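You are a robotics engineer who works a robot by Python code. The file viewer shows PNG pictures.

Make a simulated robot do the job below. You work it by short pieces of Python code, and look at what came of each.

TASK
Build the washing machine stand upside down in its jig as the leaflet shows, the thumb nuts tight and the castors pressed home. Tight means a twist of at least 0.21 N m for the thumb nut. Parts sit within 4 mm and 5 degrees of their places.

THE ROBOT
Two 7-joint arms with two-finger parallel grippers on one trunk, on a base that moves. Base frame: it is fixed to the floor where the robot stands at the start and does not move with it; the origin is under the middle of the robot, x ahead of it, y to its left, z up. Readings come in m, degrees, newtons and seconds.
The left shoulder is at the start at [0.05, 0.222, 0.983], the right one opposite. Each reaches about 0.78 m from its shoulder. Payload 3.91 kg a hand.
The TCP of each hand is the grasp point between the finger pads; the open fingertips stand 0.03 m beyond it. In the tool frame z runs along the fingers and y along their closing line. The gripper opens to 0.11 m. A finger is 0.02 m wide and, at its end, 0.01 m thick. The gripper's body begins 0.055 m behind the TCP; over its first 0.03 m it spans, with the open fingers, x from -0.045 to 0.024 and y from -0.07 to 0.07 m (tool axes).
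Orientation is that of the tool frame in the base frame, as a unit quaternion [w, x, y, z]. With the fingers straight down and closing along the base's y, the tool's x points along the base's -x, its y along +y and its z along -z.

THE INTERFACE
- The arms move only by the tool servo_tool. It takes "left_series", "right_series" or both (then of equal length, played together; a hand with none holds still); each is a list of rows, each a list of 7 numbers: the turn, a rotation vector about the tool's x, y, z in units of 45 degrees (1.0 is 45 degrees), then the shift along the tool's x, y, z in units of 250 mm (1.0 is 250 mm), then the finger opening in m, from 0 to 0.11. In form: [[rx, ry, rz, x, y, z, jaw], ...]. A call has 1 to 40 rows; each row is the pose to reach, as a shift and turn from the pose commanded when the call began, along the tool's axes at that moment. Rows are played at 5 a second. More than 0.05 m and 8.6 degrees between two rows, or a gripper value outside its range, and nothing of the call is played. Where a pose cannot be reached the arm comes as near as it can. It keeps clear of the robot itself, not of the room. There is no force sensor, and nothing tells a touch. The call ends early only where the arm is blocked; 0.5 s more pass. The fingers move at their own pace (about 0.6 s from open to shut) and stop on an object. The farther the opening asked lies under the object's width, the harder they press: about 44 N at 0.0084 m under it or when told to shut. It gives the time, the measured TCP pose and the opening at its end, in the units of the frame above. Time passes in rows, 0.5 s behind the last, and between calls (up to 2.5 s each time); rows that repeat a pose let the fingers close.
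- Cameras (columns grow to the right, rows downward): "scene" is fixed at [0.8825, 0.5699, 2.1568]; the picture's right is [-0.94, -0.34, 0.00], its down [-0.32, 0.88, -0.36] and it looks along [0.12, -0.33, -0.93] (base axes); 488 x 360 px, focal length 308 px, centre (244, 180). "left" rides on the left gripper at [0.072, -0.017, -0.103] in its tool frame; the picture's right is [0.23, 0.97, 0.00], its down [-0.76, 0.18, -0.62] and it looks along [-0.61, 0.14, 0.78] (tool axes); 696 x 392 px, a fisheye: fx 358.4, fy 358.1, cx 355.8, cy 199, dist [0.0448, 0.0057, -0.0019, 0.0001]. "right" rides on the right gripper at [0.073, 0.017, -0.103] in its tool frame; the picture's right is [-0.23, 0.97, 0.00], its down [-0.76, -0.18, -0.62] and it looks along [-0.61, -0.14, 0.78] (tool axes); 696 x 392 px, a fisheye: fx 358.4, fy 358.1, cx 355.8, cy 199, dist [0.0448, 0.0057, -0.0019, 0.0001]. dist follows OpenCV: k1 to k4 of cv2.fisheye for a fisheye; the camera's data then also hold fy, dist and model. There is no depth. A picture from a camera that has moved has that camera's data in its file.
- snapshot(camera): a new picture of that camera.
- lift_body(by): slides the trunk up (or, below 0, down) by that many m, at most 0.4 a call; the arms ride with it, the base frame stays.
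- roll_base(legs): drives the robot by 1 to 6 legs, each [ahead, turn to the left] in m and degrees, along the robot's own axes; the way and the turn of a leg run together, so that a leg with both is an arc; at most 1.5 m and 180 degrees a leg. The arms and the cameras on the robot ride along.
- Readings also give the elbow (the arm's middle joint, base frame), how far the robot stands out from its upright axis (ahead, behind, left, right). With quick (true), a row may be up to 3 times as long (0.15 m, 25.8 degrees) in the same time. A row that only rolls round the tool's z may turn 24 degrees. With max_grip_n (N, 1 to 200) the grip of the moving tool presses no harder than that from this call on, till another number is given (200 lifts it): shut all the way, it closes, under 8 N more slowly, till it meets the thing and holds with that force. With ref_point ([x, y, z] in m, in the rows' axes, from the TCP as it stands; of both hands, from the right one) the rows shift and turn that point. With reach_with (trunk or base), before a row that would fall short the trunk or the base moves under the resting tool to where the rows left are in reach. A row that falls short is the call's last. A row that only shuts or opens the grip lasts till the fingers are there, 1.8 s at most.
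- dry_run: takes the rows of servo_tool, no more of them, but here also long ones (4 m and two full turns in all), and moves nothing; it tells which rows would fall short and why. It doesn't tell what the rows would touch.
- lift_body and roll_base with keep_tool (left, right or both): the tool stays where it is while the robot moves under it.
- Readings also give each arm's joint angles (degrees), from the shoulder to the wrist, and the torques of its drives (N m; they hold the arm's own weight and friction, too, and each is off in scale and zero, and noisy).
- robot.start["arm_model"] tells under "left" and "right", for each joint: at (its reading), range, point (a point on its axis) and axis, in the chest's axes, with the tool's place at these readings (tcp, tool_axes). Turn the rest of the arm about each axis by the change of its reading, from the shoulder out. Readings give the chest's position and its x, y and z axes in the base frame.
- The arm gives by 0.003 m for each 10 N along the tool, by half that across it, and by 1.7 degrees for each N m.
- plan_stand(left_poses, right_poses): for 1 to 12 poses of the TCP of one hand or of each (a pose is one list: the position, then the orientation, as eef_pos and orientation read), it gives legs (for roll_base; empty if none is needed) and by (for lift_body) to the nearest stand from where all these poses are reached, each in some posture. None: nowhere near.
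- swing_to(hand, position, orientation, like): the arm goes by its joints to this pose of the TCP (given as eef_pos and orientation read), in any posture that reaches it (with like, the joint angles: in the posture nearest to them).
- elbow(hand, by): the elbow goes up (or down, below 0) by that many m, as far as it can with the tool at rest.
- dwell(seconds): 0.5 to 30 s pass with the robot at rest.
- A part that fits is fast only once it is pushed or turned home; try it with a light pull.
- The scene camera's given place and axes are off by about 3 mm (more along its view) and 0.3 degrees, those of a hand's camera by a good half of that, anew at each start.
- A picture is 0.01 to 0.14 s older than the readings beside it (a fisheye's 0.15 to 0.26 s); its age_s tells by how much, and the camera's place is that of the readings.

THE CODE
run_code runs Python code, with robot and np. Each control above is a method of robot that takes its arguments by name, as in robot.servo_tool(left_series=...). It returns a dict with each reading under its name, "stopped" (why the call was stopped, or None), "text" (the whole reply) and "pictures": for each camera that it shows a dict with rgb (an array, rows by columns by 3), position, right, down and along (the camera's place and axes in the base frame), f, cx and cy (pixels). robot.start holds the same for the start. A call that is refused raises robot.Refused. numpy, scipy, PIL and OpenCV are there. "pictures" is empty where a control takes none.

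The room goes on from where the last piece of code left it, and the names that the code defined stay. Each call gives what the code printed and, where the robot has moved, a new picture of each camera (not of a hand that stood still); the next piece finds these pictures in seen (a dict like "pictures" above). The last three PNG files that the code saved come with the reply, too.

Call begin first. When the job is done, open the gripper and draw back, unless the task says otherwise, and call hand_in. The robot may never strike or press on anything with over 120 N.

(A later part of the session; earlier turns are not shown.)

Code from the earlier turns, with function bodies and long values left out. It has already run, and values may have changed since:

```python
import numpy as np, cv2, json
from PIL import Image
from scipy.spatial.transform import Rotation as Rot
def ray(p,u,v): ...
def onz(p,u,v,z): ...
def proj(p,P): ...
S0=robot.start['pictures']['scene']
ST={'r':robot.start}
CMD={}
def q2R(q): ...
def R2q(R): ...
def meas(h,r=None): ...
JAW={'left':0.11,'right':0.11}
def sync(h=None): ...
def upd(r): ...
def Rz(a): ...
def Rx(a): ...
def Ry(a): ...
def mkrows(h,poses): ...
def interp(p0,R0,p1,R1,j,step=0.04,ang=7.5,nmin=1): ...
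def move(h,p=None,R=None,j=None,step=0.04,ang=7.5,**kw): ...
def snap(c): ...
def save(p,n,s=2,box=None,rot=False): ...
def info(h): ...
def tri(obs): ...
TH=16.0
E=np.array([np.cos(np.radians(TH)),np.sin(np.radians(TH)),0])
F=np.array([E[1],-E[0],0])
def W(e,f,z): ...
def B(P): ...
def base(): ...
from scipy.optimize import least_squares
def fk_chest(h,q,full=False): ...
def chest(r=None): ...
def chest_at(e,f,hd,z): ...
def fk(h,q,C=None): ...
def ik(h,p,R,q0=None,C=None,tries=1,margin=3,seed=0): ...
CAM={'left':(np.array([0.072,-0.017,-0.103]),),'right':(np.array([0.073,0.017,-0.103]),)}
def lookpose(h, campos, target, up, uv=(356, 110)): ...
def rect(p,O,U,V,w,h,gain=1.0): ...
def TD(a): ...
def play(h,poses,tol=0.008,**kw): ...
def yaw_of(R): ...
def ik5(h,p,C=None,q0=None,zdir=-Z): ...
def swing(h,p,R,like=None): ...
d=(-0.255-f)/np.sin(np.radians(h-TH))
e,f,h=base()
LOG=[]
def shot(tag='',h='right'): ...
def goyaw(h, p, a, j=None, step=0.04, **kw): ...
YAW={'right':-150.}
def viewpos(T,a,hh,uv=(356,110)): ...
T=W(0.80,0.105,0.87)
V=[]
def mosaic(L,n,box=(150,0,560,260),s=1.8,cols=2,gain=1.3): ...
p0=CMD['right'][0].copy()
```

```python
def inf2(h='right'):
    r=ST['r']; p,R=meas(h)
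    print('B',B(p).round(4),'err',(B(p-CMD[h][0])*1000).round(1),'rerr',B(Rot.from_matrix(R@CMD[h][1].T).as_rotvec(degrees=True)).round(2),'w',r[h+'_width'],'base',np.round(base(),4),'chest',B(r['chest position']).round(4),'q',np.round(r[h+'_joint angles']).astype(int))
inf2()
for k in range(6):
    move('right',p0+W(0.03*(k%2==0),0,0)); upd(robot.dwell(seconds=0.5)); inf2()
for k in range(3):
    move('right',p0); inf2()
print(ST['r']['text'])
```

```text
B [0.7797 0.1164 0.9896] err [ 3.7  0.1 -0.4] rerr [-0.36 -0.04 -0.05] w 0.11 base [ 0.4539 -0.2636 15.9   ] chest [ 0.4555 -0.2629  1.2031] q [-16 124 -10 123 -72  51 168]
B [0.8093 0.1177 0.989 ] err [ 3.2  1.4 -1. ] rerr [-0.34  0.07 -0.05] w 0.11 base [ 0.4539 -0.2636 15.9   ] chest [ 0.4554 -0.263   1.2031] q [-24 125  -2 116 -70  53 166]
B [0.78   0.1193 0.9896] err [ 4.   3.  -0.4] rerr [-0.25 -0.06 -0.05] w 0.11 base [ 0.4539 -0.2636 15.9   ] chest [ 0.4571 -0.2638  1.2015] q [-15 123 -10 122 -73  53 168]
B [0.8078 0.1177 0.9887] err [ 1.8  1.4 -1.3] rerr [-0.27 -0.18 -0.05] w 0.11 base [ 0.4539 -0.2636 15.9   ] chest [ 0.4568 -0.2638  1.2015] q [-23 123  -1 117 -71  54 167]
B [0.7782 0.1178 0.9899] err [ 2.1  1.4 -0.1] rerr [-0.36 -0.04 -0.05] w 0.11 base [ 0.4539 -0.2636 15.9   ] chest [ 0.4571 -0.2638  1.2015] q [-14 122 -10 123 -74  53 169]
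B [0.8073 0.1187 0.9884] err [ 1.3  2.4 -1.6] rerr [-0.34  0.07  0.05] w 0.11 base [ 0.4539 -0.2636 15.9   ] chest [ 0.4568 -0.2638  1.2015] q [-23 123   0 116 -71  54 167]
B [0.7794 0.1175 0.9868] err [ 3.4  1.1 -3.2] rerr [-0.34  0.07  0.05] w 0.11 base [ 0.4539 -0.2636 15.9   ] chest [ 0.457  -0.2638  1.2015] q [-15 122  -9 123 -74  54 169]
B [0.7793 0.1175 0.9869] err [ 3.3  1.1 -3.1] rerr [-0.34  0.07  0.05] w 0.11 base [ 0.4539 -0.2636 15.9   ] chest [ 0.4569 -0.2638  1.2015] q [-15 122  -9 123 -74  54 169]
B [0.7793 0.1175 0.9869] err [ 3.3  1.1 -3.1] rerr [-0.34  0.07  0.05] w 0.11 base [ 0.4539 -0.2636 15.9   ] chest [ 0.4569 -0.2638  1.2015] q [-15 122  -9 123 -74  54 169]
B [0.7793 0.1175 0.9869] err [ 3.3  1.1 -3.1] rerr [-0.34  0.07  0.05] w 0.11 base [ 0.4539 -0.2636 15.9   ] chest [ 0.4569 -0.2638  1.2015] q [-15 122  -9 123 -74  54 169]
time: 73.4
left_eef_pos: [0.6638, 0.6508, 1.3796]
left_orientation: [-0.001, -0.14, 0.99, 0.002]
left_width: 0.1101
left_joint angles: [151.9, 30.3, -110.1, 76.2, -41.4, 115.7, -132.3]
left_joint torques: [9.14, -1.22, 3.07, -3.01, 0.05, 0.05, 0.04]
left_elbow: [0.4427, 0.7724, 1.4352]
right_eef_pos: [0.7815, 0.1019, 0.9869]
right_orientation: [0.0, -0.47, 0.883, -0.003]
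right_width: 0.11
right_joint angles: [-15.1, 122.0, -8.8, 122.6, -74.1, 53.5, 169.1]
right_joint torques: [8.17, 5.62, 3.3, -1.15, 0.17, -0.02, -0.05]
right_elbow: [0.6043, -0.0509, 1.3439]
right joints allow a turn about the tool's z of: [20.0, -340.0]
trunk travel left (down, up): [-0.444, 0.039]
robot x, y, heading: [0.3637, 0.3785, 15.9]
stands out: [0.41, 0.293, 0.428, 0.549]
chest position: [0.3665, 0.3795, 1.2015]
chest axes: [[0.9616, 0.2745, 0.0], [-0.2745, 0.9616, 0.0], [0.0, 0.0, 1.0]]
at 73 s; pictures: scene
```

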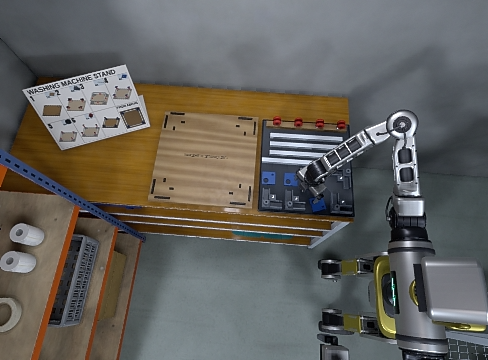

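```python
def gray(p): return cv2.cvtColor(p['rgb'],cv2.COLOR_RGB2GRAY).astype(np.float32)
def shift(a,b,box=(290,40,460,200)):
    A=gray(a); Bq=gray(b); T=A[box[1]:box[3],box[0]:box[2]]
    m=cv2.matchTemplate(Bq,T,cv2.TM_CCOEFF_NORMED); _,mx,_,(x,y)=cv2.minMaxLoc(m)
    dx=(m[y,x+1]-m[y,x-1])/(2*(2*m[y,x]-m[y,x+1]-m[y,x-1])); dy=(m[y+1,x]-m[y-1,x])/(2*(2*m[y,x]-m[y+1,x]-m[y-1,x]))
    return np.array([x+dx-box[0],y+dy-box[1]])
ref=shot(); X=onz(ref,375,120,0.87)
for d in [(0.03,0,0),(0.03,0,0),(-0.03,0,0),(0,0.03,0),(0,-0.03,0),(0,0,0.03),(0,0,0.03),(0,0,-0.02)]:
    move('right',p0+W(*d)); move('right',p0); upd(robot.dwell(seconds=1)); s=shot()
    pm,Rm=meas('right')
    print(d,'img',shift(ref,s).round(2),'pred',(proj(s,X)-proj(ref,X)).round(2),'err',(B(pm-p0)*1000).round(1),'cam',(B(s['position']-ref['position'])*1000).round(1), 'fk',(B(fk('right',ST['r']['right_joint angles'],(W(0.455,-0.2636,1.202),Rz(15.9)))[0]-p0)*1000).round(1))
```

```text
(0.03, 0, 0) img [-3.7   1.41] pred [-3.39  2.31] err [ 1.7 -1.2 -1.1] cam [-2.2 -1.3 -1. ] fk [-0.6 -0.5 -0.3]
(0.03, 0, 0) img [-6.08  2.94] pred [-5.77  3.4 ] err [-0.7 -1.4  0.7] cam [-4.6 -2.   0.9] fk [-3.4 -1.2  1.1]
(-0.03, 0, 0) img [-3.86  3.44] pred [-2.62  4.6 ] err [-0.2 -0.7 -2.7] cam [-3.2 -0.2 -1.6] fk [-1.2 -0.2 -1.2]
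(0, 0.03, 0) img [-4.74  2.91] pred [-3.45  2.68] err [-1.3 -0.3 -0.7] cam [-3.8  0.1  0.2] fk [-3.  -0.   0.2]
(0, -0.03, 0) img [-4.29  2.24] pred [-4.47  2.58] err [-0.2 -0.9 -2.9] cam [-2.8 -0.7 -2.1] fk [-0.9 -0.4 -1.5]
(0, 0, 0.03) img [-3.41  2.31] pred [-3.97  4.35] err [ 0.5 -0.8 -1.8] cam [-4.5  0.4 -0.3] fk [-1.5  0.9 -0. ]
(0, 0, 0.03) img [-4.8   3.04] pred [-4.62  2.22] err [-1.1  0.4 -0.7] cam [-4.4  0.2  2.5] fk [-3.5  0.4  0.9]
(0, 0, -0.02) img [-3.87  2.59] pred [-1.72  4.16] err [-0.9  1.6 -0.2] cam [-4.1  1.6  0.5] fk [-3.1  1.   0.4]
at 91 s; pictures: scene, right
```

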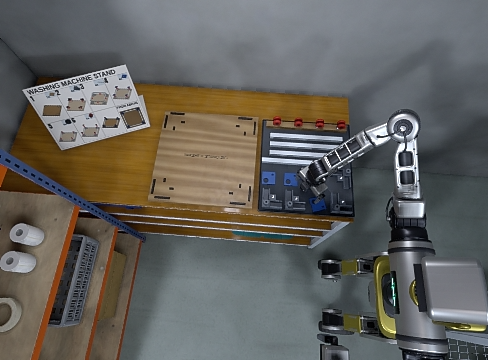

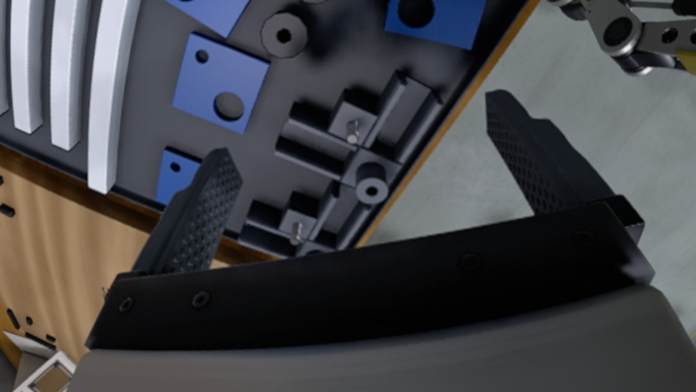

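```python
def mp(x,y,box=(150,0,560,260),s=1.8,cols=2):
    w=round((box[2]-box[0])*s); h=round((box[3]-box[1])*s)
    return int(y//h)*cols+int(x//w), box[0]+((x%w)+.5)/s-.5, box[1]+((y%h)+.5)/s-.5
def mt(V,pts,**kw):
    obs=[]
    for x,y in pts:
        i,u,v=mp(x,y,**kw); obs.append((V[i],u,v))
    X,e=tri(obs); return B(X).round(4),e
for n,pts in dict(boss=[(300,103),(1235,174),(241,745),(1136,809)],stud=[(364,203),(1122,225),(346,689),(1101,713)],nut=[(493,296),(997,311),(498,532),(979,527)],p2big=[(600,153),(1137,363),(879,656)],p2sm=[(1060,396),(830,565)],p4big=[(309,335),(909,126),(537,716)],p4sm=[(251,385),(822,59),(590,777)],
  blockin=[(403,227),(1080,221),(389,645),(1090,655)]).items():
    print(n,mt(V,pts))
V=[]
for a in (-310,-220,-130,-40):
    goyaw('right',viewpos(W(0.815,0.11,0.87),a,0.085,uv=(362,115)),a); upd(robot.dwell(seconds=1)); inf2(); V.append(shot('C2'))
BOX=(240,10,500,230)
mosaic(V,'a.png',box=BOX,s=3,gain=1.6)
```

```text
boss (array([0.8377, 0.0726, 0.8945]), [2.2, 3.1, 1.5, 1.6])
stud (array([0.8078, 0.1026, 0.891 ]), [3.6, 3.2, 0.2, 1.5])
nut (array([0.7722, 0.1678, 0.8676]), [3.2, 2.6, 1.0, 1.6])
p2big (array([0.8418, 0.1887, 0.8539]), [2.9, 1.8, 1.4])
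p2sm (array([0.811 , 0.2194, 0.8573]), [0.4, 0.4])
p4big (array([0.7233, 0.0994, 0.858 ]), [2.6, 4.0, 1.5])
p4sm (array([0.6867, 0.0794, 0.8595]), [3.2, 4.7, 1.7])
blockin (array([0.7956, 0.1162, 0.8748]), [1.9, 2.8, 0.7, 2.2])
B [0.8054 0.1209 0.9542] err [-0.3  0.4 -0.8] rerr [0.   0.   0.01] w 0.11 base [ 0.4539 -0.2636 15.9   ] chest [ 0.4562 -0.2645  1.2018] q [-30 127  -3 116 -70  44 157]
B [0.8274 0.1189 0.955 ] err [ 1.9 -0.5 -0. ] rerr [-0.15  0.05 -0.13] w 0.11 base [ 0.4539 -0.2636 15.9   ] chest [ 0.4562 -0.2645  1.2018] q [-36 120   9 112 -76  54  69]
B [0.8253 0.0982 0.9553] err [ 0.9 -1.4  0.3] rerr [-0.14 -0.08  0.08] w 0.11 base [ 0.4539 -0.2636 15.9   ] chest [ 0.4562 -0.2645  1.2019] q [-40 117  16 114 -81  58 -16]
B [0.8056 0.0989 0.9561] err [ 1.1 -1.7  1.1] rerr [-0.11  0.2  -0.01] w 0.11 base [ 0.4539 -0.2636 15.9   ] chest [ 0.4562 -0.2645  1.2013] q [ -37  110   16  118  -86   63 -104]
at 104 s; pictures: scene, right, a.png
```

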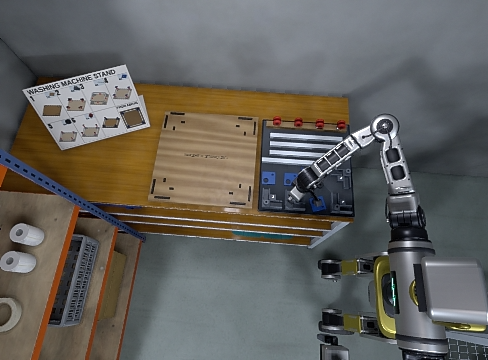

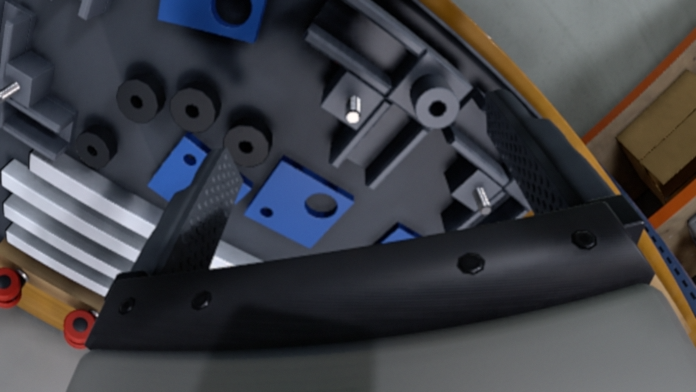

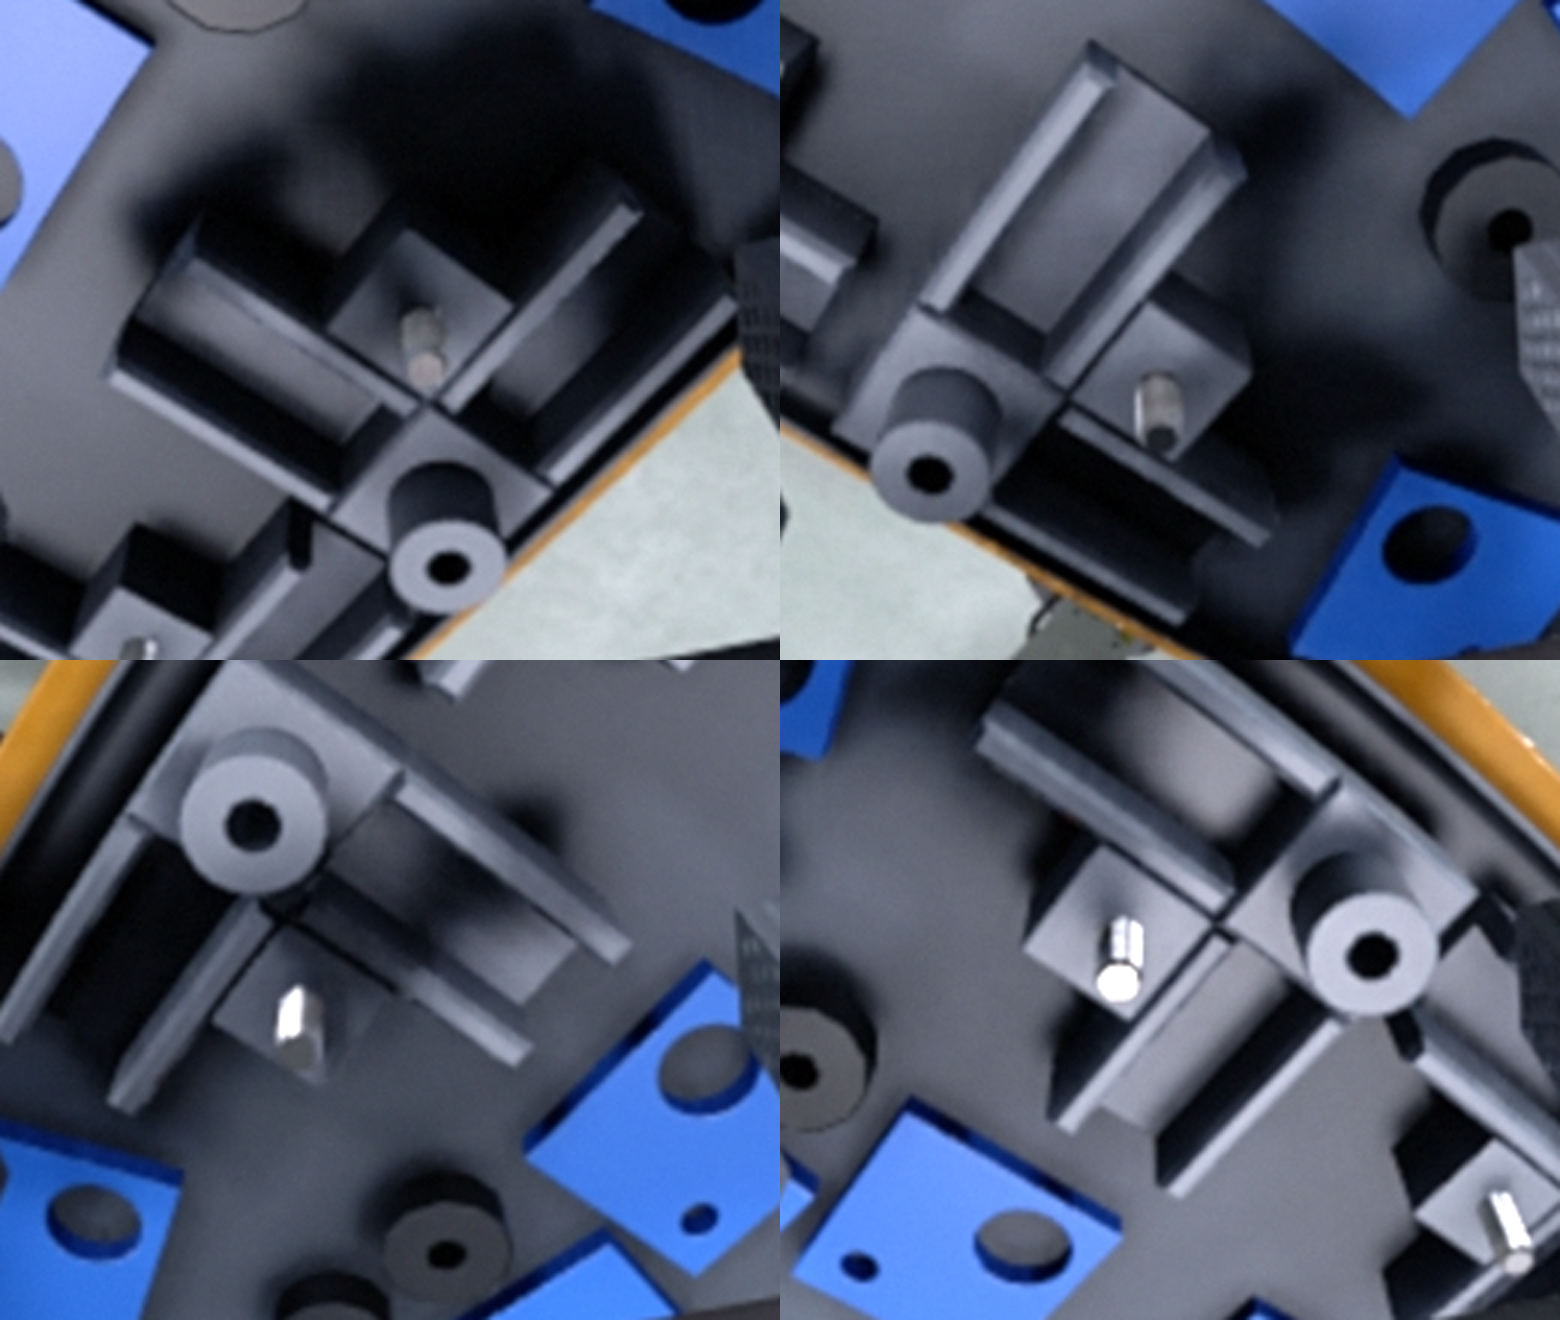

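```python
V1=[p for p in LOG if p['tag']=='C2'][:4]; V2=V
f1=dict(boss=[(300,103),(1235,174),(241,745),(1136,809)],stud=[(364,205),(1122,225),(346,689),(1101,713)],nut=[(493,296),(997,311),(498,532),(979,527)],p2big=[(600,153),(1137,363),(879,656)],p2sm=[(1060,396),(830,565)],p4big=[(309,335),(909,126),(537,716)],p4sm=[(251,385),(822,59),(590,777)],blockin=[(403,227),(1080,221),(389,645),(1090,655)])
f2=dict(boss=[(448,568),(930,474),(254,824),(1372,956)],stud=[(426,372),(1160,437),(299,1052),(1119,983)],blockin=[(408,231),(1250,371),(321,1085),(1025,946)],touch=[(429,404),(1066,398),(1220,920)],bA=[(329,512),(919,309),(402,773)],bB=[(551,497),(131,812),(1340,779)],bO=[(835,427),(1478,893)],
 wfo=[(110,378),(1104,80),(622,955),(1180,1190)],wfi=[(1240,180),(522,1056),(1068,1124)],wei=[(636,208),(1265,538),(122,1105),(980,742)],weo=[(1186,615),(5,1035)],
 nut=[(1511,229),(447,1254),(799,1071)],p4big=[(1429,544),(93,1221)],p2big=[(708,1068),(1023,1244)],p2sm=[(699,1219),(860,1266)],
 p2c1=[(695,1277),(794,1275)],p2c2=[(526,1155),(905,1108)],fl1=[(576,940),(1144,1130),(1118,68)],fl2=[(527,1003),(1100,1106),(1208,130)])
OBS=[]
for k,pts in f2.items():
    for x,y in pts:
        i,u,v=mp(x,y,box=BOX,s=3); OBS.append((k,V2[i]['id'],u,v,0.6))
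for k,pts in f1.items():
    for x,y in pts:
        i,u,v=mp(x,y); OBS.append((k,V1[i]['id'],u,v,0.9))
def camR(p): return Rot.from_matrix(np.stack([p['right'],p['down'],p['along']],1)).as_matrix()
def withpose(p,pos,R):
    q=dict(p); q.update(position=pos,right=R[:,0],down=R[:,1],along=R[:,2]); return q
# nominal mount from the mean of all pictures
ts=[p['tcp'][1].T@(p['position']-p['tcp'][0]) for p in LOG]; rs=Rot.from_matrix([p['tcp'][1].T@camR(p) for p in LOG])
t_nom=np.mean(ts,0); R_nom=rs.mean().as_matrix(); print(t_nom,np.std(ts,0)*1000,(rs*rs.mean().inv()).as_rotvec(degrees=True).std(0)); print(R_nom)
def toolpose(p):
    # fuse the TCP reading and the pose implied by the camera's data
    Ra=p['tcp'][1]; Rb=camR(p)@R_nom.T; R=Rot.from_matrix([Ra,Rb]).mean().as_matrix()
    return 0.5*(p['tcp'][0]+p['position']-R@t_nom),R
def BA(OBS,mount0=np.zeros(6),fixmount=False,sp=0.0008,sr=0.15):
    keys=sorted({o[0] for o in OBS}); ids=sorted({o[1] for o in OBS})
    X0=np.array([tri([(LOG[i],u,v) for k,i,u,v,s in OBS if k==kk])[0] for kk in keys])
    TP={i:toolpose(LOG[i]) for i in ids}
    def unpack(x): return x[:6],x[6:6+6*len(ids)].reshape(-1,6),x[6+6*len(ids):].reshape(-1,3)
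    def f(x):
        m,D,X=unpack(x); cams={}
        for i,d in zip(ids,D):
            p,R=TP[i]; R=Rot.from_rotvec(d[3:],degrees=True).as_matrix()@R; p=p+d[:3]/1000
            cams[i]=withpose(LOG[i],p+R@(t_nom+m[:3]/1000),R@Rot.from_rotvec(m[3:],degrees=True).as_matrix()@R_nom)
        r=[(proj(cams[i],X0[keys.index(k)]+X[keys.index(k)]/1000)-[u,v])/s for k,i,u,v,s in OBS]
        return np.r_[np.ravel(r),(D/np.r_[[sp*1000]*3,[sr]*3]).ravel(),(m-mount0)/(np.r_[[2.]*3,[0.25]*3] if not fixmount else 1e-3)]
    s=least_squares(f,np.r_[mount0,np.zeros(6*len(ids)+3*len(keys))],loss='soft_l1')
    m,D,X=unpack(s.x); cov=np.linalg.pinv(s.jac.T@s.jac)
    return m,np.sqrt(np.diag(cov))[:6],{k:X0[i]+X[i]/1000 for i,k in enumerate(keys)},D,s.fun[:2*len(OBS)].reshape(-1,2)
m,sd,PT,D,res=BA(OBS); print('mount',m.round(2),sd.round(2)); print(D.round(2)); print('rms',res.std())
for k,X in PT.items(): print(k,B(X).round(4),((B(X)-B(PT['boss']))*1000).round(1))
```

```text
[ 0.07259979  0.01670093 -0.10398944] [0.848503   0.93039503 1.04740526] [0.05794107 0.08779738 0.09532274]
[[-2.26675177e-01 -7.61824840e-01 -6.06828870e-01]
 [ 9.73970398e-01 -1.77409496e-01 -1.41094064e-01]
 [-1.68241205e-04 -6.23015878e-01  7.82209171e-01]]
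mount [-1.66  0.   -0.01 -0.07 -0.27 -0.04] [1.91 0.77 2.   0.14 0.24 0.25]
[[-0.68 -2.17  1.63 -0.06  0.07 -0.02]
 [ 0.63  0.24 -0.41  0.06 -0.04 -0.46]
 [-0.01  0.05  0.2  -0.01 -0.03  0.38]
 [-0.24  0.45  0.07  0.    0.    0.07]
 [ 0.3  -0.09 -0.26  0.01 -0.03  0.06]
 [ 0.29 -0.02 -0.32 -0.03  0.05 -0.05]
 [ 0.18  0.94  0.04  0.05 -0.01  0.09]
 [-0.59 -0.48 -0.1  -0.03  0.01 -0.17]]
rms 1.6002550876819512
bA [0.8516 0.0902 0.8809] [ 15.6  16.6 -20.6]
bB [0.8195 0.0575 0.881 ] [-16.5 -16.  -20.5]
bO [0.8528 0.0568 0.8793] [ 16.8 -16.7 -22.2]
blockin [0.7947 0.1152 0.8804] [-41.3  41.7 -21.1]
boss [0.836  0.0735 0.9015] [0. 0. 0.]
fl1 [0.844  0.1437 0.8611] [  8.   70.2 -40.3]
fl2 [0.8283 0.1429 0.8666] [ -7.7  69.4 -34.9]
nut [0.7728 0.1666 0.8747] [-63.1  93.  -26.8]
p2big [0.8401 0.1861 0.8625] [  4.1 112.6 -39. ]
p2c1 [0.7983 0.2277 0.8648] [-37.6 154.1 -36.7]
p2c2 [0.7978 0.1703 0.8614] [-38.2  96.8 -40.1]
p2sm [0.8109 0.2153 0.8638] [-25.1 141.8 -37.7]
p4big [0.7247 0.1004 0.8645] [-111.2   26.9  -37. ]
p4sm [0.6892 0.0807 0.8668] [-146.7    7.2  -34.7]
stud [0.807  0.1027 0.8996] [-29.   29.2  -1.9]
touch [0.8193 0.09   0.8805] [-16.6  16.4 -21. ]
wei [0.7668 0.0872 0.8804] [-69.2  13.7 -21. ]
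weo [0.7666 0.0601 0.8794] [-69.4 -13.5 -22. ]
wfi [0.8224 0.1418 0.8811] [-13.6  68.3 -20.4]
wfo [0.8503 0.1423 0.8812] [ 14.3  68.8 -20.3]
at 104 s; pictures: none, as the robot has not moved
```

```python
SV=[]
plan=[((0.80,0.20),-40,0.14),((0.86,0.16),-70,0.13),((0.90,0.10),-100,0.10),((0.90,0.17),-130,0.17),((0.84,0.17),-180,0.10),((0.76,0.17),-180,0.10),((0.70,0.16),-180,0.11),((0.66,0.14),-230,0.10),((0.66,0.23),-230,0.11),((0.74,0.25),-270,0.12),((0.78,0.15),-270,0.10),((0.76,0.16),-300,0.2),((0.74,0.2),-200,0.2)]
for (e,f),a,hh in plan:
    goyaw('right',viewpos(W(e,f,0.87),a,hh,uv=(362,115)),a); upd(robot.dwell(seconds=1)); SV.append(shot('tray'))
    print(B(meas('right')[0]).round(3),np.round(ST['r']['right_joint angles']))
mosaic(SV[:12],'a.png',box=(0,0,696,280),s=0.8,cols=3)
P=SV[-1]
for y in (-1,1):
  for x in (-1,1):
    p,R=toolpose(P); c=withpose(P,p+R@t_nom,R@R_nom); print(x,y,proj(c,p+R@np.array([0.01*x,0.055*y,0.03])).round(1))
save(P,'b.png',4,box=(150,60,560,230))
```

```text
[0.772 0.17  1.011] [ -18.   75.   27.  117.  -99.  104. -120.]
[0.851 0.124 0.997] [-38. 116.  21. 106. -75.  66. -84.]
[0.907 0.077 0.969] [-53. 132.  27.  96. -65.  56. -53.]
[0.941 0.135 1.04 ] [-47. 133.  25.  82. -55.  67. -39.]
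[0.863 0.172 0.97 ] [-38. 125.   6.  97. -62.  53.  11.]
[0.781 0.17  0.968] [-14. 121. -17. 115. -71.  49.  16.]
[0.727 0.162 0.98 ] [ -0. 127. -34. 126. -72.  44.  17.]
[0.671 0.157 0.97 ] [  1. 135. -46. 135. -74.  32.  65.]
[0.674 0.25  0.983] [ 12. 130. -56. 118. -62.  42.  40.]
[0.738 0.279 0.99 ] [ -4. 126. -40. 103. -52.  47.  75.]
[0.782 0.17  0.972] [-21. 134. -20. 115. -55.  38.  98.]
[0.719 0.212 1.072] [ 14. 135. -38. 118. -54.  59. 116.]
[0.801 0.233 1.071] [  4. 112. -13. 100. -70.  79.  25.]
-1 -1 [247.7 182.5]
1 -1 [230.7 147.2]
-1 1 [483.9 136.5]
1 1 [481.9  94.7]
at 136 s; pictures: scene, right, a.png, b.png
```

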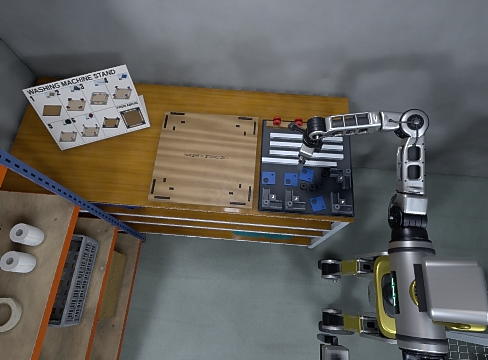

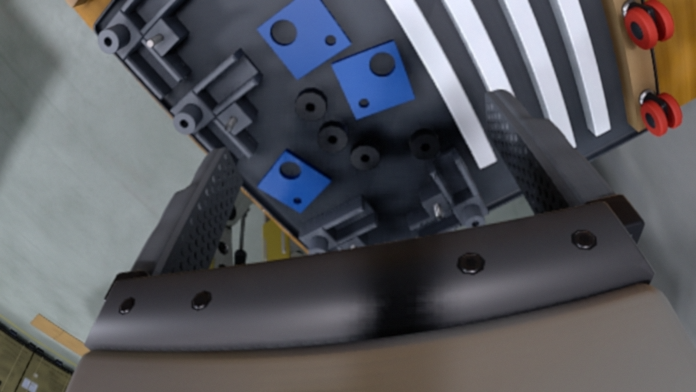

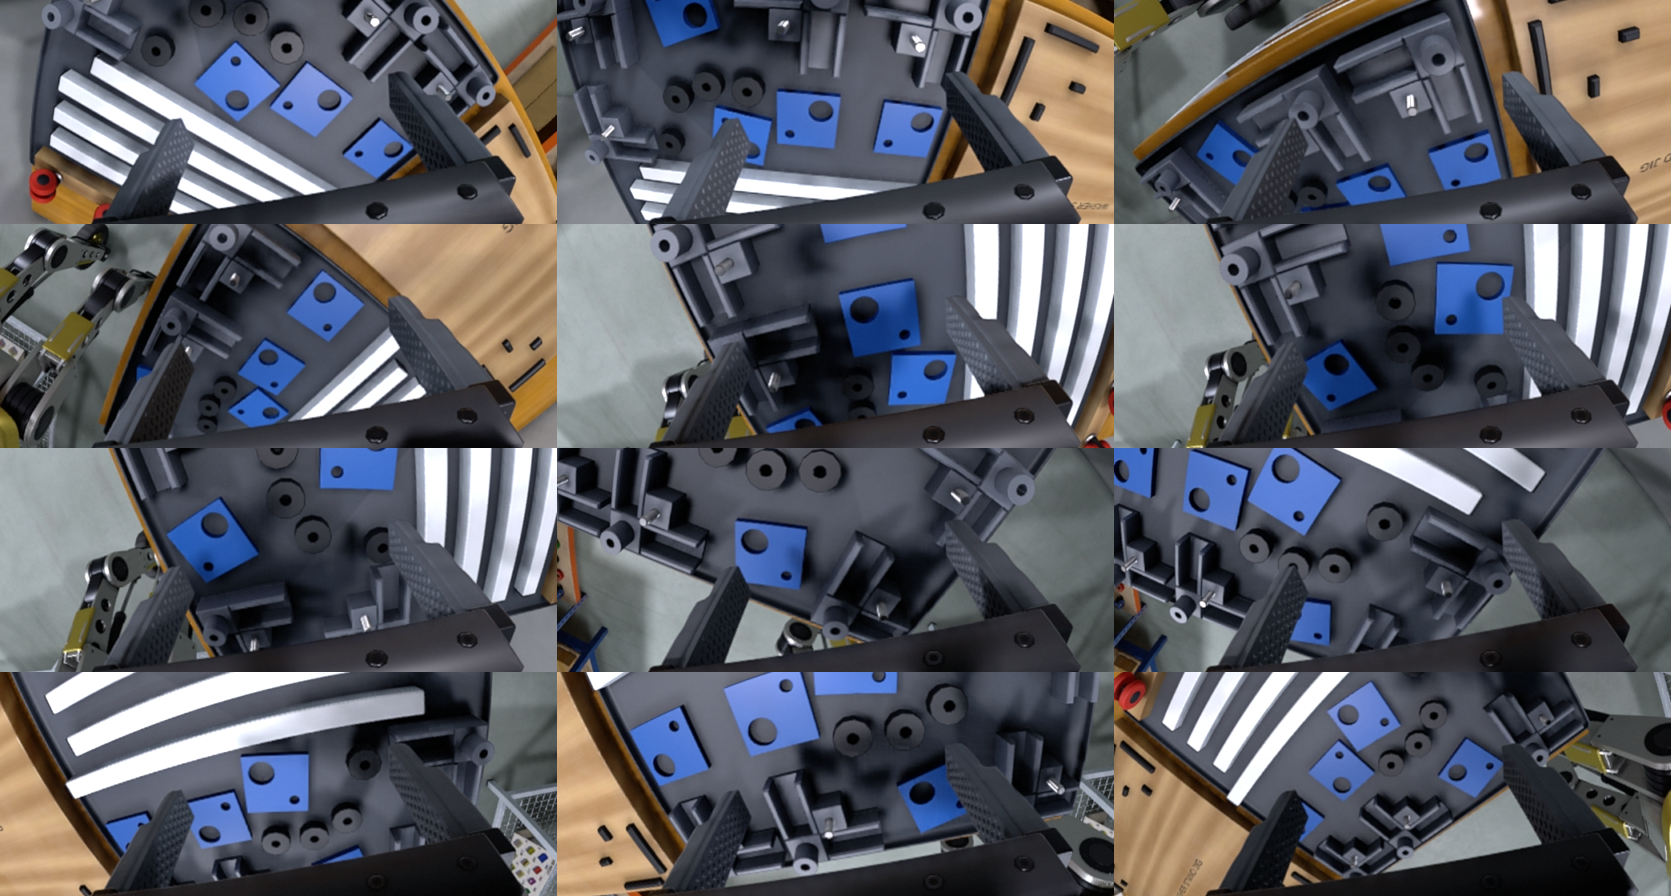

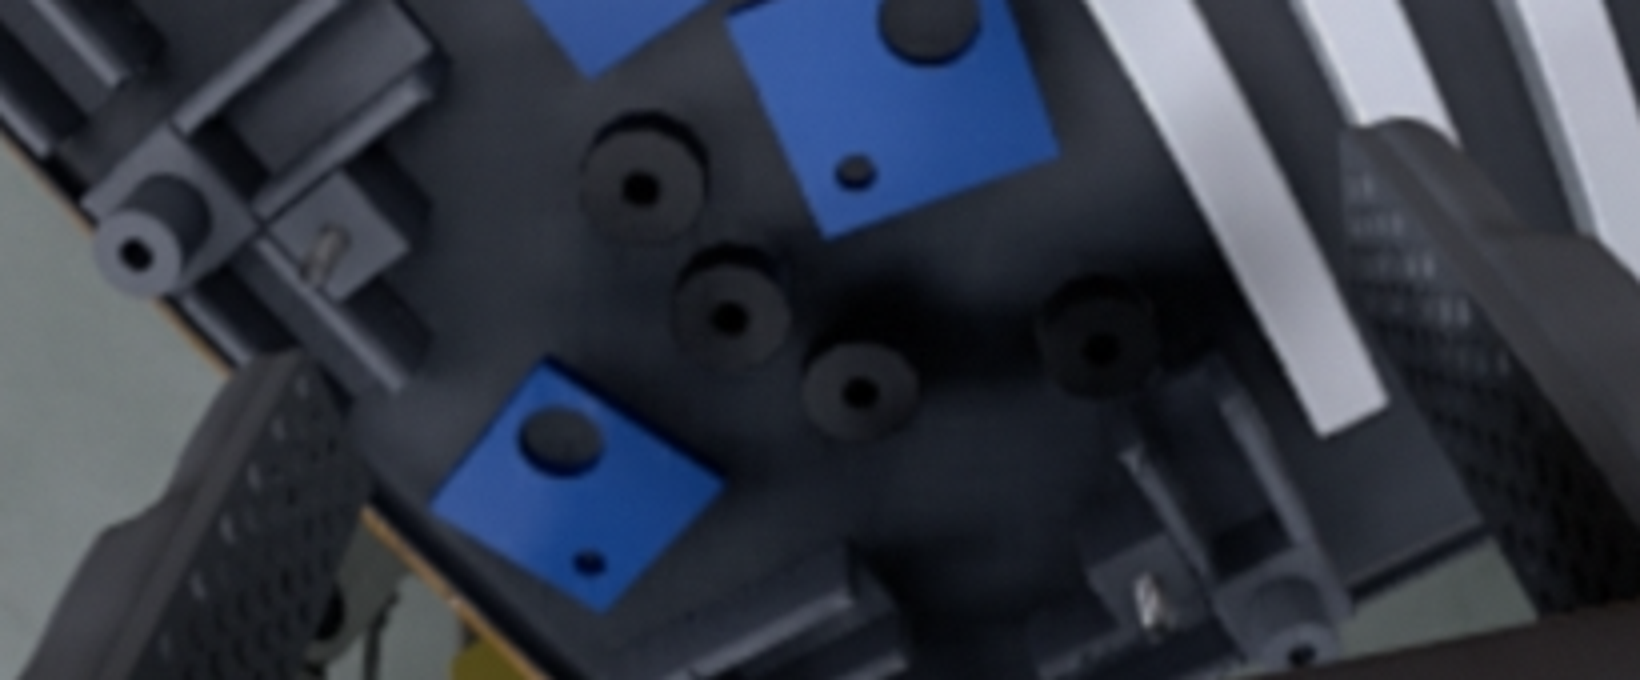

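```python
from scipy.ndimage import map_coordinates, gaussian_filter
MOUNT=np.array([-1.66,0,0,-0.07,-0.27,-0.04])
def cal(p,pose=None):
    t,R=pose or toolpose(p)
    return withpose(p,t+R@(t_nom+MOUNT[:3]/1000),R@Rot.from_rotvec(MOUNT[3:],degrees=True).as_matrix()@R_nom)
OCC=np.zeros((392,696),np.uint8)
cv2.fillPoly(OCC,[np.array([(0,391),(60,391),(80,340),(110,270),(150,205),(185,175),(208,143),(232,143),(248,180),(222,260),(360,238),(525,208),(480,135),(480,85),(510,84),(560,118),(615,190),(650,200),(696,330),(696,391)])],1)
def chan(p,kind):
    im=p['rgb'].astype(np.float32)
    if kind=='blue': return (im[...,2]-im[...,0])
    if kind=='log': return np.log(im.mean(2)+6)*50
    if kind=='red': return im[...,0]-im[...,1]
    return im.mean(2)
def samp(I,uv): return map_coordinates(I,[uv[...,1],uv[...,0]],order=1,mode='nearest')
def circ(c,X,r,kind='log',sign=1,rng=0.005,d=0.0007,occ=True,ax=None):
    I=chan(c,kind); th=np.linspace(0,2*np.pi,40,endpoint=False); a1,a2=ax or (E,F)
    U=np.cos(th)[:,None]*a1+np.sin(th)[:,None]*a2
    X=np.array(X,float)
    uv=proj(c,X+U*(r+0.002))
    if uv.min()<2 or uv[:,0].max()>693 or uv[:,1].max()>389: return None
    if occ and OCC[uv[:,1].astype(int),uv[:,0].astype(int)].any(): return None
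    for R_,st in ((rng,0.0004),(0.0005,0.0001)):
        g=np.arange(-R_,R_+1e-9,st); G=X+g[:,None,None]*a1+g[None,:,None]*a2
        df=sign*(samp(I,proj(c,G[:,:,None]+U*(r+d)))-samp(I,proj(c,G[:,:,None]+U*(r-d))))
        sc=(np.sign(df)*np.sqrt(np.abs(df))).mean(-1)
        i,j=np.unravel_index(sc.argmax(),sc.shape); X=G[i,j]
    return X,float(sc.max())
def topview(c,X,size=0.12,ppm=5,gain=1.4,z=None):
    # picture's right = -E, down = -F (like the scene camera)
    n=int(size*1000*ppm); X=np.array(X,float)
    return rect(c,X+E*size/2+F*size/2,-E*size,-F*size,n,n,gain)
c=cal(SV[11]); Image.fromarray(topview(c,W(0.77,0.17,0.8635),0.45,3)).save('a.png')
c=cal(SV[5])
for k,kind,rs in (('nut','log',np.arange(2,5,0.25)),('p4big','blue',np.arange(10,14,0.25)),('p4sm','blue',np.arange(3,6,0.25)),('boss','log',np.arange(2.5,5.5,0.25))):
    o=[(r,circ(c,PT[k],r/1000,kind)) for r in rs]; print(k,[(float(r),round(x[1],1)) for r,x in o if x])
o=[(r,circ(c,PT['boss'],r/1000,'log',-1,rng=0.003)) for r in np.arange(9,13,.25)]; print([(float(r),round(x[1],1)) for r,x in o if x])
```

```text
nut [(2.0, 4.8), (2.25, 5.1), (2.5, 5.1), (2.75, 5.1), (3.0, 5.2), (3.25, 5.8), (3.5, 6.7), (3.75, 7.3), (4.0, 7.5), (4.25, 7.5), (4.5, 7.2), (4.75, 6.7)]
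p4big [(10.0, 4.6), (10.25, 4.9), (10.5, 5.1), (10.75, 5.4), (11.0, 5.5), (11.25, 5.6), (11.5, 5.5), (11.75, 5.4), (12.0, 5.2), (12.25, 4.9), (12.5, 4.6), (12.75, 4.3), (13.0, 3.9), (13.25, 3.5), (13.5, 3.1), (13.75, 2.8)]
p4sm [(3.0, 4.4), (3.25, 4.7), (3.5, 4.9), (3.75, 5.1), (4.0, 5.2), (4.25, 5.1), (4.5, 5.0), (4.75, 4.9), (5.0, 4.7), (5.25, 4.5), (5.5, 4.2), (5.75, 3.9)]
boss [(2.5, 6.4), (2.75, 6.4), (3.0, 6.9), (3.25, 8.1), (3.5, 8.9), (3.75, 9.3), (4.0, 9.0), (4.25, 8.1), (4.5, 7.0), (4.75, 5.8), (5.0, 4.7), (5.25, 3.8)]
[(9.0, 2.5), (9.25, 2.6), (9.5, 2.6), (9.75, 2.8), (10.0, 3.1), (10.25, 3.3), (10.5, 3.3), (10.75, 3.2), (11.0, 2.9), (11.25, 2.7), (11.5, 2.5), (11.75, 2.4), (12.0, 2.2), (12.25, 2.0), (12.5, 1.7), (12.75, 1.5)]
at 136 s; pictures: a.png
```

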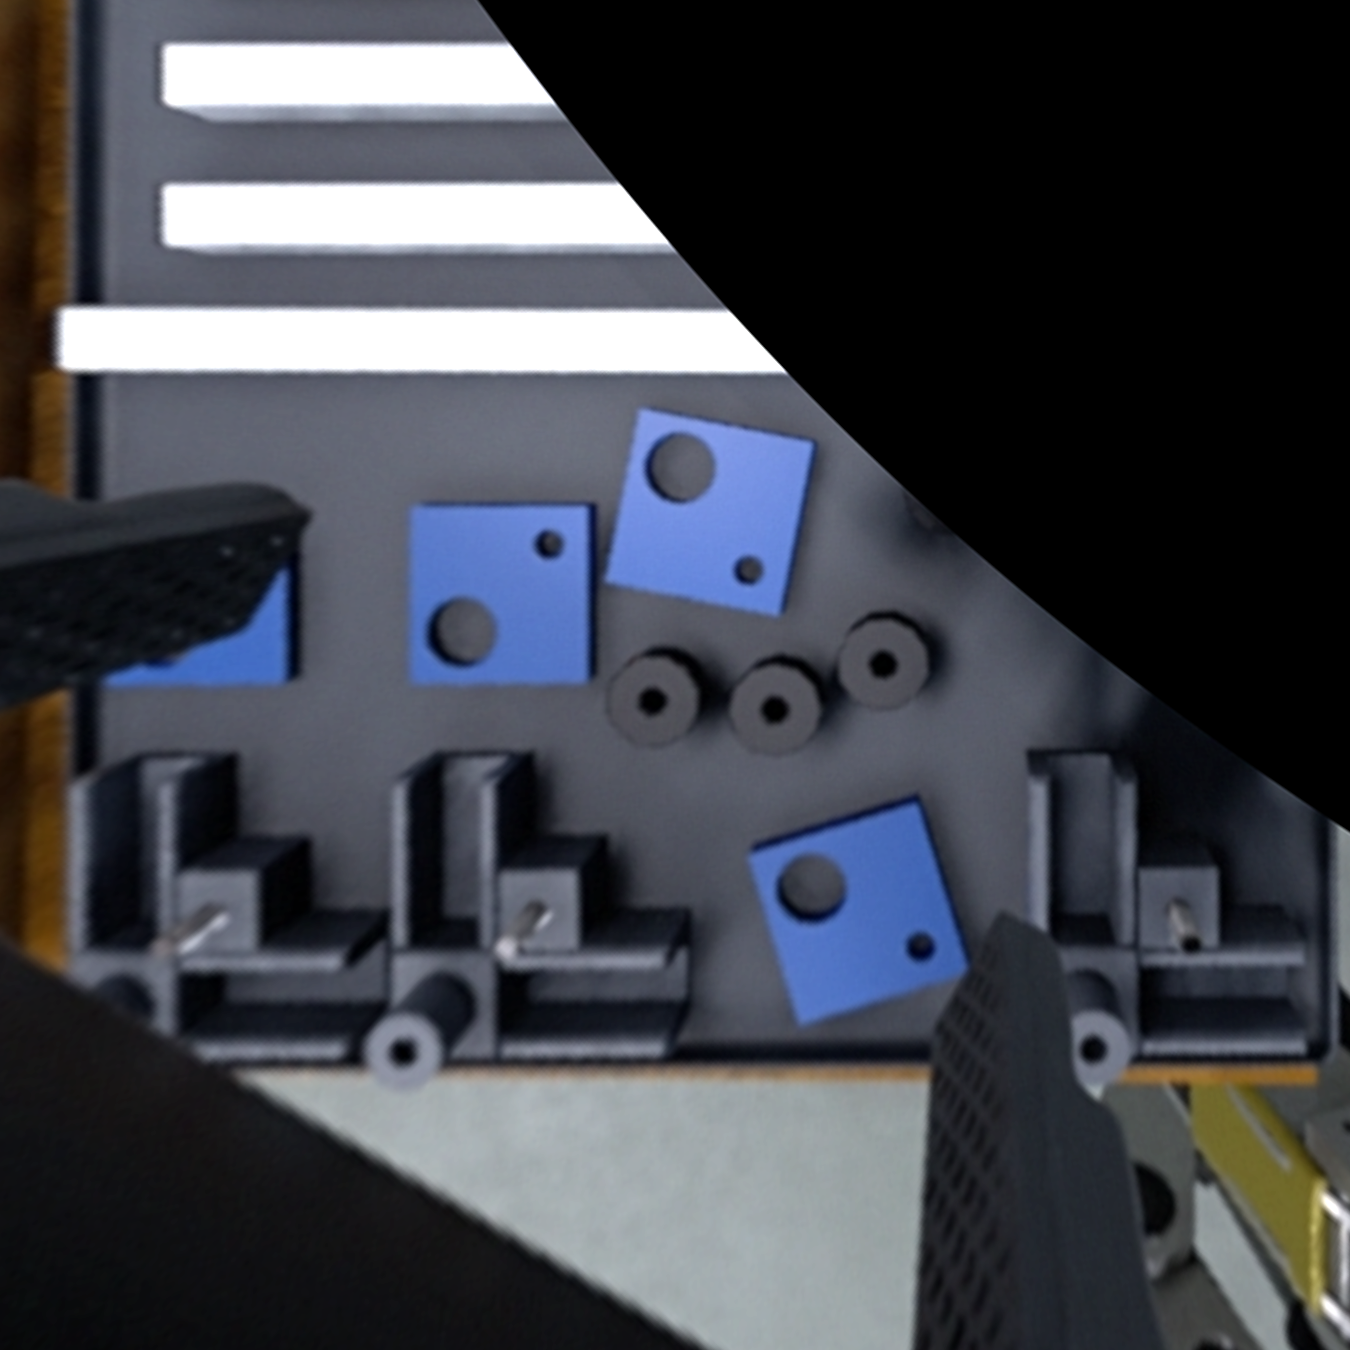

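```python
def tv2w(c,X,size,ppm,x,y,z=None):
    P=np.array(X,float)+E*(size/2-(x+.5)/ppm/1000)+F*(size/2-(y+.5)/ppm/1000)
    if z is None: return P
    d=P-c['position']; return c['position']+d*(z-c['position'][2])/d[2]
c=cal(SV[11]); g=lambda x,y,z: tv2w(c,W(0.77,0.17,0.8635),0.45,3,x,y,z)
FE={'p2big':g(463,631,.8635),'p2sm':g(549,544,.8635),'p3big':g(681,467,.8635),'p3sm':g(748,569,.8635),'p4big':g(811,888,.8635),'p4sm':g(920,946,.8635),
 'n1':g(653,701,.8747),'n2':g(774,709,.8747),'n3':g(882,663,.8747),'b2':g(402,1051,.9015),'b3':g(1093,1048,.9015)}
c=cal(SV[8]); FE['n4']=onz(c,(1385-1114)/0.8,(523-448)/0.8,.8747); FE['b4']=onz(c,(1498-1114)/0.8,(581-448)/0.8,.9015)
c=cal(SV[3]); FE['b1']=onz(c,223/0.8,(238-224)/0.8,.9015); FE['p1big']=onz(c,324/0.8,(292-224)/0.8,.8635); FE['p1sm']=onz(c,328/0.8,(328-224)/0.8,.8635)
def spec(k):
    if k[0]=='n': return 0.004,'log',4.0
    if k[0]=='b': return 0.00375,'log',6.5
    return (0.0113,'blue',4.0) if 'big' in k else (0.004,'blue',3.5)
def detect_all(views,FE,rng):
    O=[]
    for p in views:
        c=cal(p)
        for k,X in FE.items():
            r,kind,thr=spec(k); o=circ(c,X,r,kind,rng=rng)
            if o and o[1]>thr and np.linalg.norm(o[0]-X)<rng:
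                u,v=proj(c,o[0]); O.append((k,p['id'],u,v,0.4))
    return O
for it,rng in enumerate((0.006,0.005)):
    O=detect_all(SV+V2,FE,rng)
    m,sd,FE2,D,res=BA(O,sp=0.0007,sr=0.1); MOUNT=m; FE.update(FE2)
    print(len(O),'mount',m.round(2),sd.round(2),'rms',res.std(),np.median(np.abs(res)),'D',D.std(0).round(2))
for k,X in FE.items(): print(k,B(X).round(4),sum(o[0]==k for o in O))
```

```text
131 mount [-2.32 -0.23  0.02 -0.11  0.09 -0.02] [0.48 0.42 2.   0.06 0.08 0.14] rms 0.32340327000824826 0.19254685213081046 D [0.42 0.43 0.28 0.02 0.02 0.03]
132 mount [-2.28 -0.24  0.02 -0.11  0.08 -0.02] [0.48 0.42 2.   0.06 0.08 0.14] rms 0.31681224252695667 0.17434237294644106 D [0.42 0.42 0.26 0.02 0.02 0.03]
p2big [0.84   0.1858 0.8632] 12
p2sm [0.8111 0.2149 0.8631] 12
p3big [0.7677 0.2404 0.863 ] 6
p3sm [0.7448 0.2062 0.863 ] 10
p4big [0.724  0.101  0.8633] 8
p4sm [0.6879 0.0816 0.8634] 7
n1 [0.7729 0.1665 0.8747] 13
n2 [0.7338 0.1637 0.8747] 11
n3 [0.6991 0.1783 0.8746] 11
b2 [0.8356 0.0737 0.9018] 10
b3 [0.6354 0.0743 0.9017] 2
n4 [0.678  0.2344 0.8747] 8
b4 [0.5805 0.2422 0.9017] 3
b1 [0.9358 0.0734 0.9018] 7
p1big [0.9402 0.1855 0.8632] 6
p1sm [0.9114 0.2146 0.863 ] 6
at 136 s; pictures: none, as the robot has not moved
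```

```python
def locate(p,FE,rng=0.005,sp=0.0008,sr=0.08):
    O=detect_all([p],FE,rng); t,R=toolpose(p)
    def pose(x): return t+x[:3]/1000,Rot.from_rotvec(x[3:],degrees=True).as_matrix()@R
    def f(x):
        c=cal(p,pose(x)); return np.r_[np.ravel([(proj(c,FE[k])-[u,v])/0.25 for k,i,u,v,s in O]),x[:3]/sp/1000,x[3:]/sr]
    s=least_squares(f,np.zeros(6),loss='soft_l1'); return pose(s.x),len(O)
goyaw('right',viewpos(W(0.78,0.17,0.87),-180,0.10),-180); upd(robot.dwell(seconds=1))
p0=CMD['right'][0].copy(); prev=None
for d in [(0,0,0),(1,0,0),(2,0,0),(3,0,0),(2,0,0),(1,0,0),(1,1,0),(1,2,0),(1,1,0),(1,0,0),(1,0,-3),(1,0,-6),(1,0,-16),(1,0,-6),(1,0,0)]:
    move('right',p0+W(*d)/1000); upd(robot.dwell(seconds=0.5)); s=shot(); (t,R),n=locate(s,FE)
    print(d,n,'vis',(B(t-p0)*1000).round(1),'read',(B(s['tcp'][0]-p0)*1000).round(1),'fused',(B(toolpose(s)[0]-p0)*1000).round(1),B(Rot.from_matrix(R@CMD['right'][1].T).as_rotvec(degrees=True)).round(2),np.round(ST['r']['right_joint angles'][:3]))
```

```text
(0, 0, 0) 8 vis [1.6 0.7 2.3] read [2.7 0.6 2.4] fused [2. 1. 2.] [-0.33  0.02 -0.16] [-11. 101.  -6.]
(1, 0, 0) 8 vis [2.5 0.7 2.3] read [3.3 0.2 2.3] fused [3.2 0.7 2. ] [-0.31  0.02 -0.14] [-12. 101.  -5.]
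(2, 0, 0) 8 vis [3.5 0.6 1.2] read [3.7 1.1 1.2] fused [3.6 1.2 0.8] [-0.31  0.04 -0.17] [-13. 101.  -4.]
(3, 0, 0) 8 vis [ 4.4 -0.6  1.1] read [ 4.  -1.   1.4] fused [ 4.2 -0.7  0.9] [-0.28  0.01 -0.13] [-14. 101.  -2.]
(2, 0, 0) 8 vis [ 3.5 -0.4  1.4] read [3.9 0.9 1. ] fused [3.3 0.2 0.5] [-0.31  0.02 -0.15] [-13. 101.  -3.]
(1, 0, 0) 8 vis [ 2.4 -0.5  1.4] read [ 2.8 -0.8  1.8] fused [ 2.6 -0.9  1.6] [-0.35  0.1  -0.13] [-12. 101.  -4.]
(1, 1, 0) 8 vis [2.5 0.5 1.2] read [2.5 0.2 0.2] fused [ 2.3 -0.   0.6] [-0.34  0.02 -0.12] [-12. 101.  -4.]
(1, 2, 0) 9 vis [1.6 1.6 1.2] read [1.  2.2 1.3] fused [0.6 2.5 1.2] [-0.27  0.09 -0.14] [-11. 101.  -6.]
(1, 1, 0) 8 vis [2.4 0.5 1.1] read [1.6 0.9 1.3] fused [2.2 0.8 0.8] [-0.32  0.01 -0.16] [-12. 101.  -4.]
(1, 0, 0) 8 vis [ 2.4 -0.5  0.3] read [ 2.  -0.8  1.2] fused [ 2.4 -0.9  0.4] [-0.31  0.05 -0.11] [-12. 101.  -4.]
(1, 0, -3) 8 vis [ 2.3 -0.5 -3. ] read [ 2.  -0.6 -3.3] fused [ 1.6 -0.4 -3.3] [-0.33  0.01 -0.15] [-13. 101.  -4.]
(1, 0, -6) 8 vis [ 2.1 -1.7 -5.9] read [ 3.  -2.2 -5.9] fused [ 2.6 -2.  -6.3] [-0.35  0.1  -0.13] [-14. 100.  -3.]
(1, 0, -16) 7 vis [  1.4  -0.7 -17.1] read [  1.    0.  -16.3] fused [  1.3   0.1 -17.2] [-0.3   0.03 -0.17] [-18. 100.  -1.]
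(1, 0, -6) 8 vis [ 2.  -0.9 -6.1] read [ 2.5 -0.8 -6.6] fused [ 1.7 -0.4 -6.8] [-0.29  0.02 -0.11] [-14. 100.  -3.]
(1, 0, 0) 8 vis [ 1.9 -1.1  0.1] read [ 1.9 -1.8  0. ] fused [ 1.9 -1.4 -0.4] [-0.35 -0.01 -0.14] [-12. 101.  -4.]
at 152 s; pictures: scene, right
```

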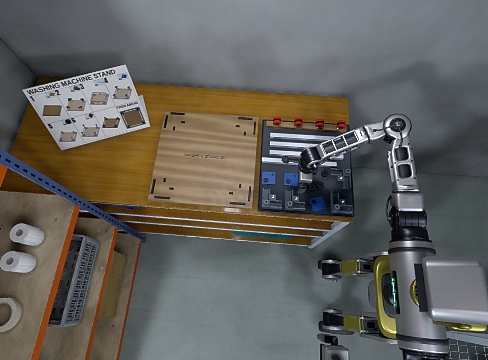

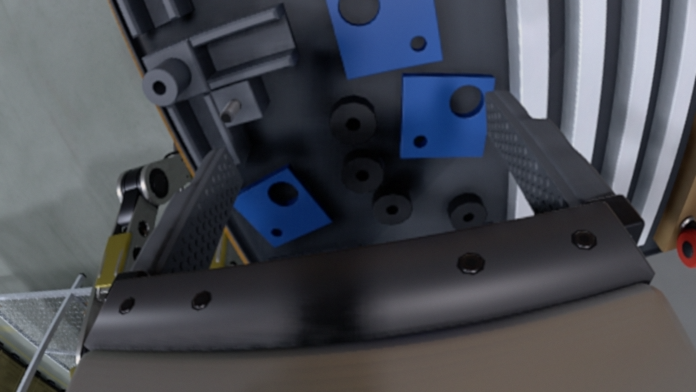

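```python
def resync(pose=None):
    if pose is None:
        s=shot(); pose=toolpose(s)
    CMD['right']=(pose[0].copy(),pose[1].copy())
    ya=yaw_of(pose[1]); YAW['right']=ya+360*round((YAW['right']-ya)/360)
def drive(e1,f1=-0.262):
    assert meas('right')[0][2]>0.99
    e,f,h=base(); d=e1-e
    if abs(d)<0.02: return
    want=TH-np.clip(np.degrees(np.arctan((f1-f)/d)),-2,2)
    legs=[]
    if abs(want-h)>0.7: legs.append([0,float(want-h)])
    legs.append([float(d),0])
    r=upd(robot.roll_base(legs=legs)); upd(robot.dwell(seconds=1)); sync('left'); resync(); print('base',np.round(base(),3))
def rel(de,df,z):
    e,f,h=base(); return W(e+0.05+de,f+0.222+df,z)
goyaw('right',rel(0.25,0.25,1.03),-180)
drive(0.78)
JV={}
def jview(name,e,f,yaws,hh=0.085,z=0.86):
    for a in yaws:
        goyaw('right',viewpos(W(e,f,z),a,hh,uv=(362,115)),a); upd(robot.dwell(seconds=0.7)); JV.setdefault(name,[]).append(shot(name))
        print(name,B(meas('right')[0]).round(3),np.round(ST['r']['right_joint angles']))
jview('NR',1.05,0.11,(-225,-135,-45),hh=0.11)
goyaw('right',W(1.03,0.3,1.0),-135)
jview('FR',1.04,0.46,(-135,-225,-315),hh=0.11)
mosaic(JV['NR']+JV['FR'],'a.png',box=(220,0,520,240),s=1.9,cols=3,gain=1.3)
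```

```text
base [ 0.777 -0.263 16.   ]
NR [1.065 0.132 0.969] [  0. 114. -25. 127. -84.  57.  75.]
NR [1.069 0.094 0.968] [ -7. 107. -12. 130. -89.  64.  -6.]
NR [1.033 0.091 0.97 ] [  4. 114. -27. 138. -90.  57. -94.]
FR [1.057 0.445 0.97 ] [ -2.  94. -18.  54. -75.  77. -83.]
FR [1.054 0.479 0.97 ] [  35.   77.  -16.   34. -112.   92.   -5.]
FR [1.019 0.476 0.97 ] [ -17.   82.   24.   46. -101.   90.   88.]
at 178 s; pictures: scene, right, left, a.png
```

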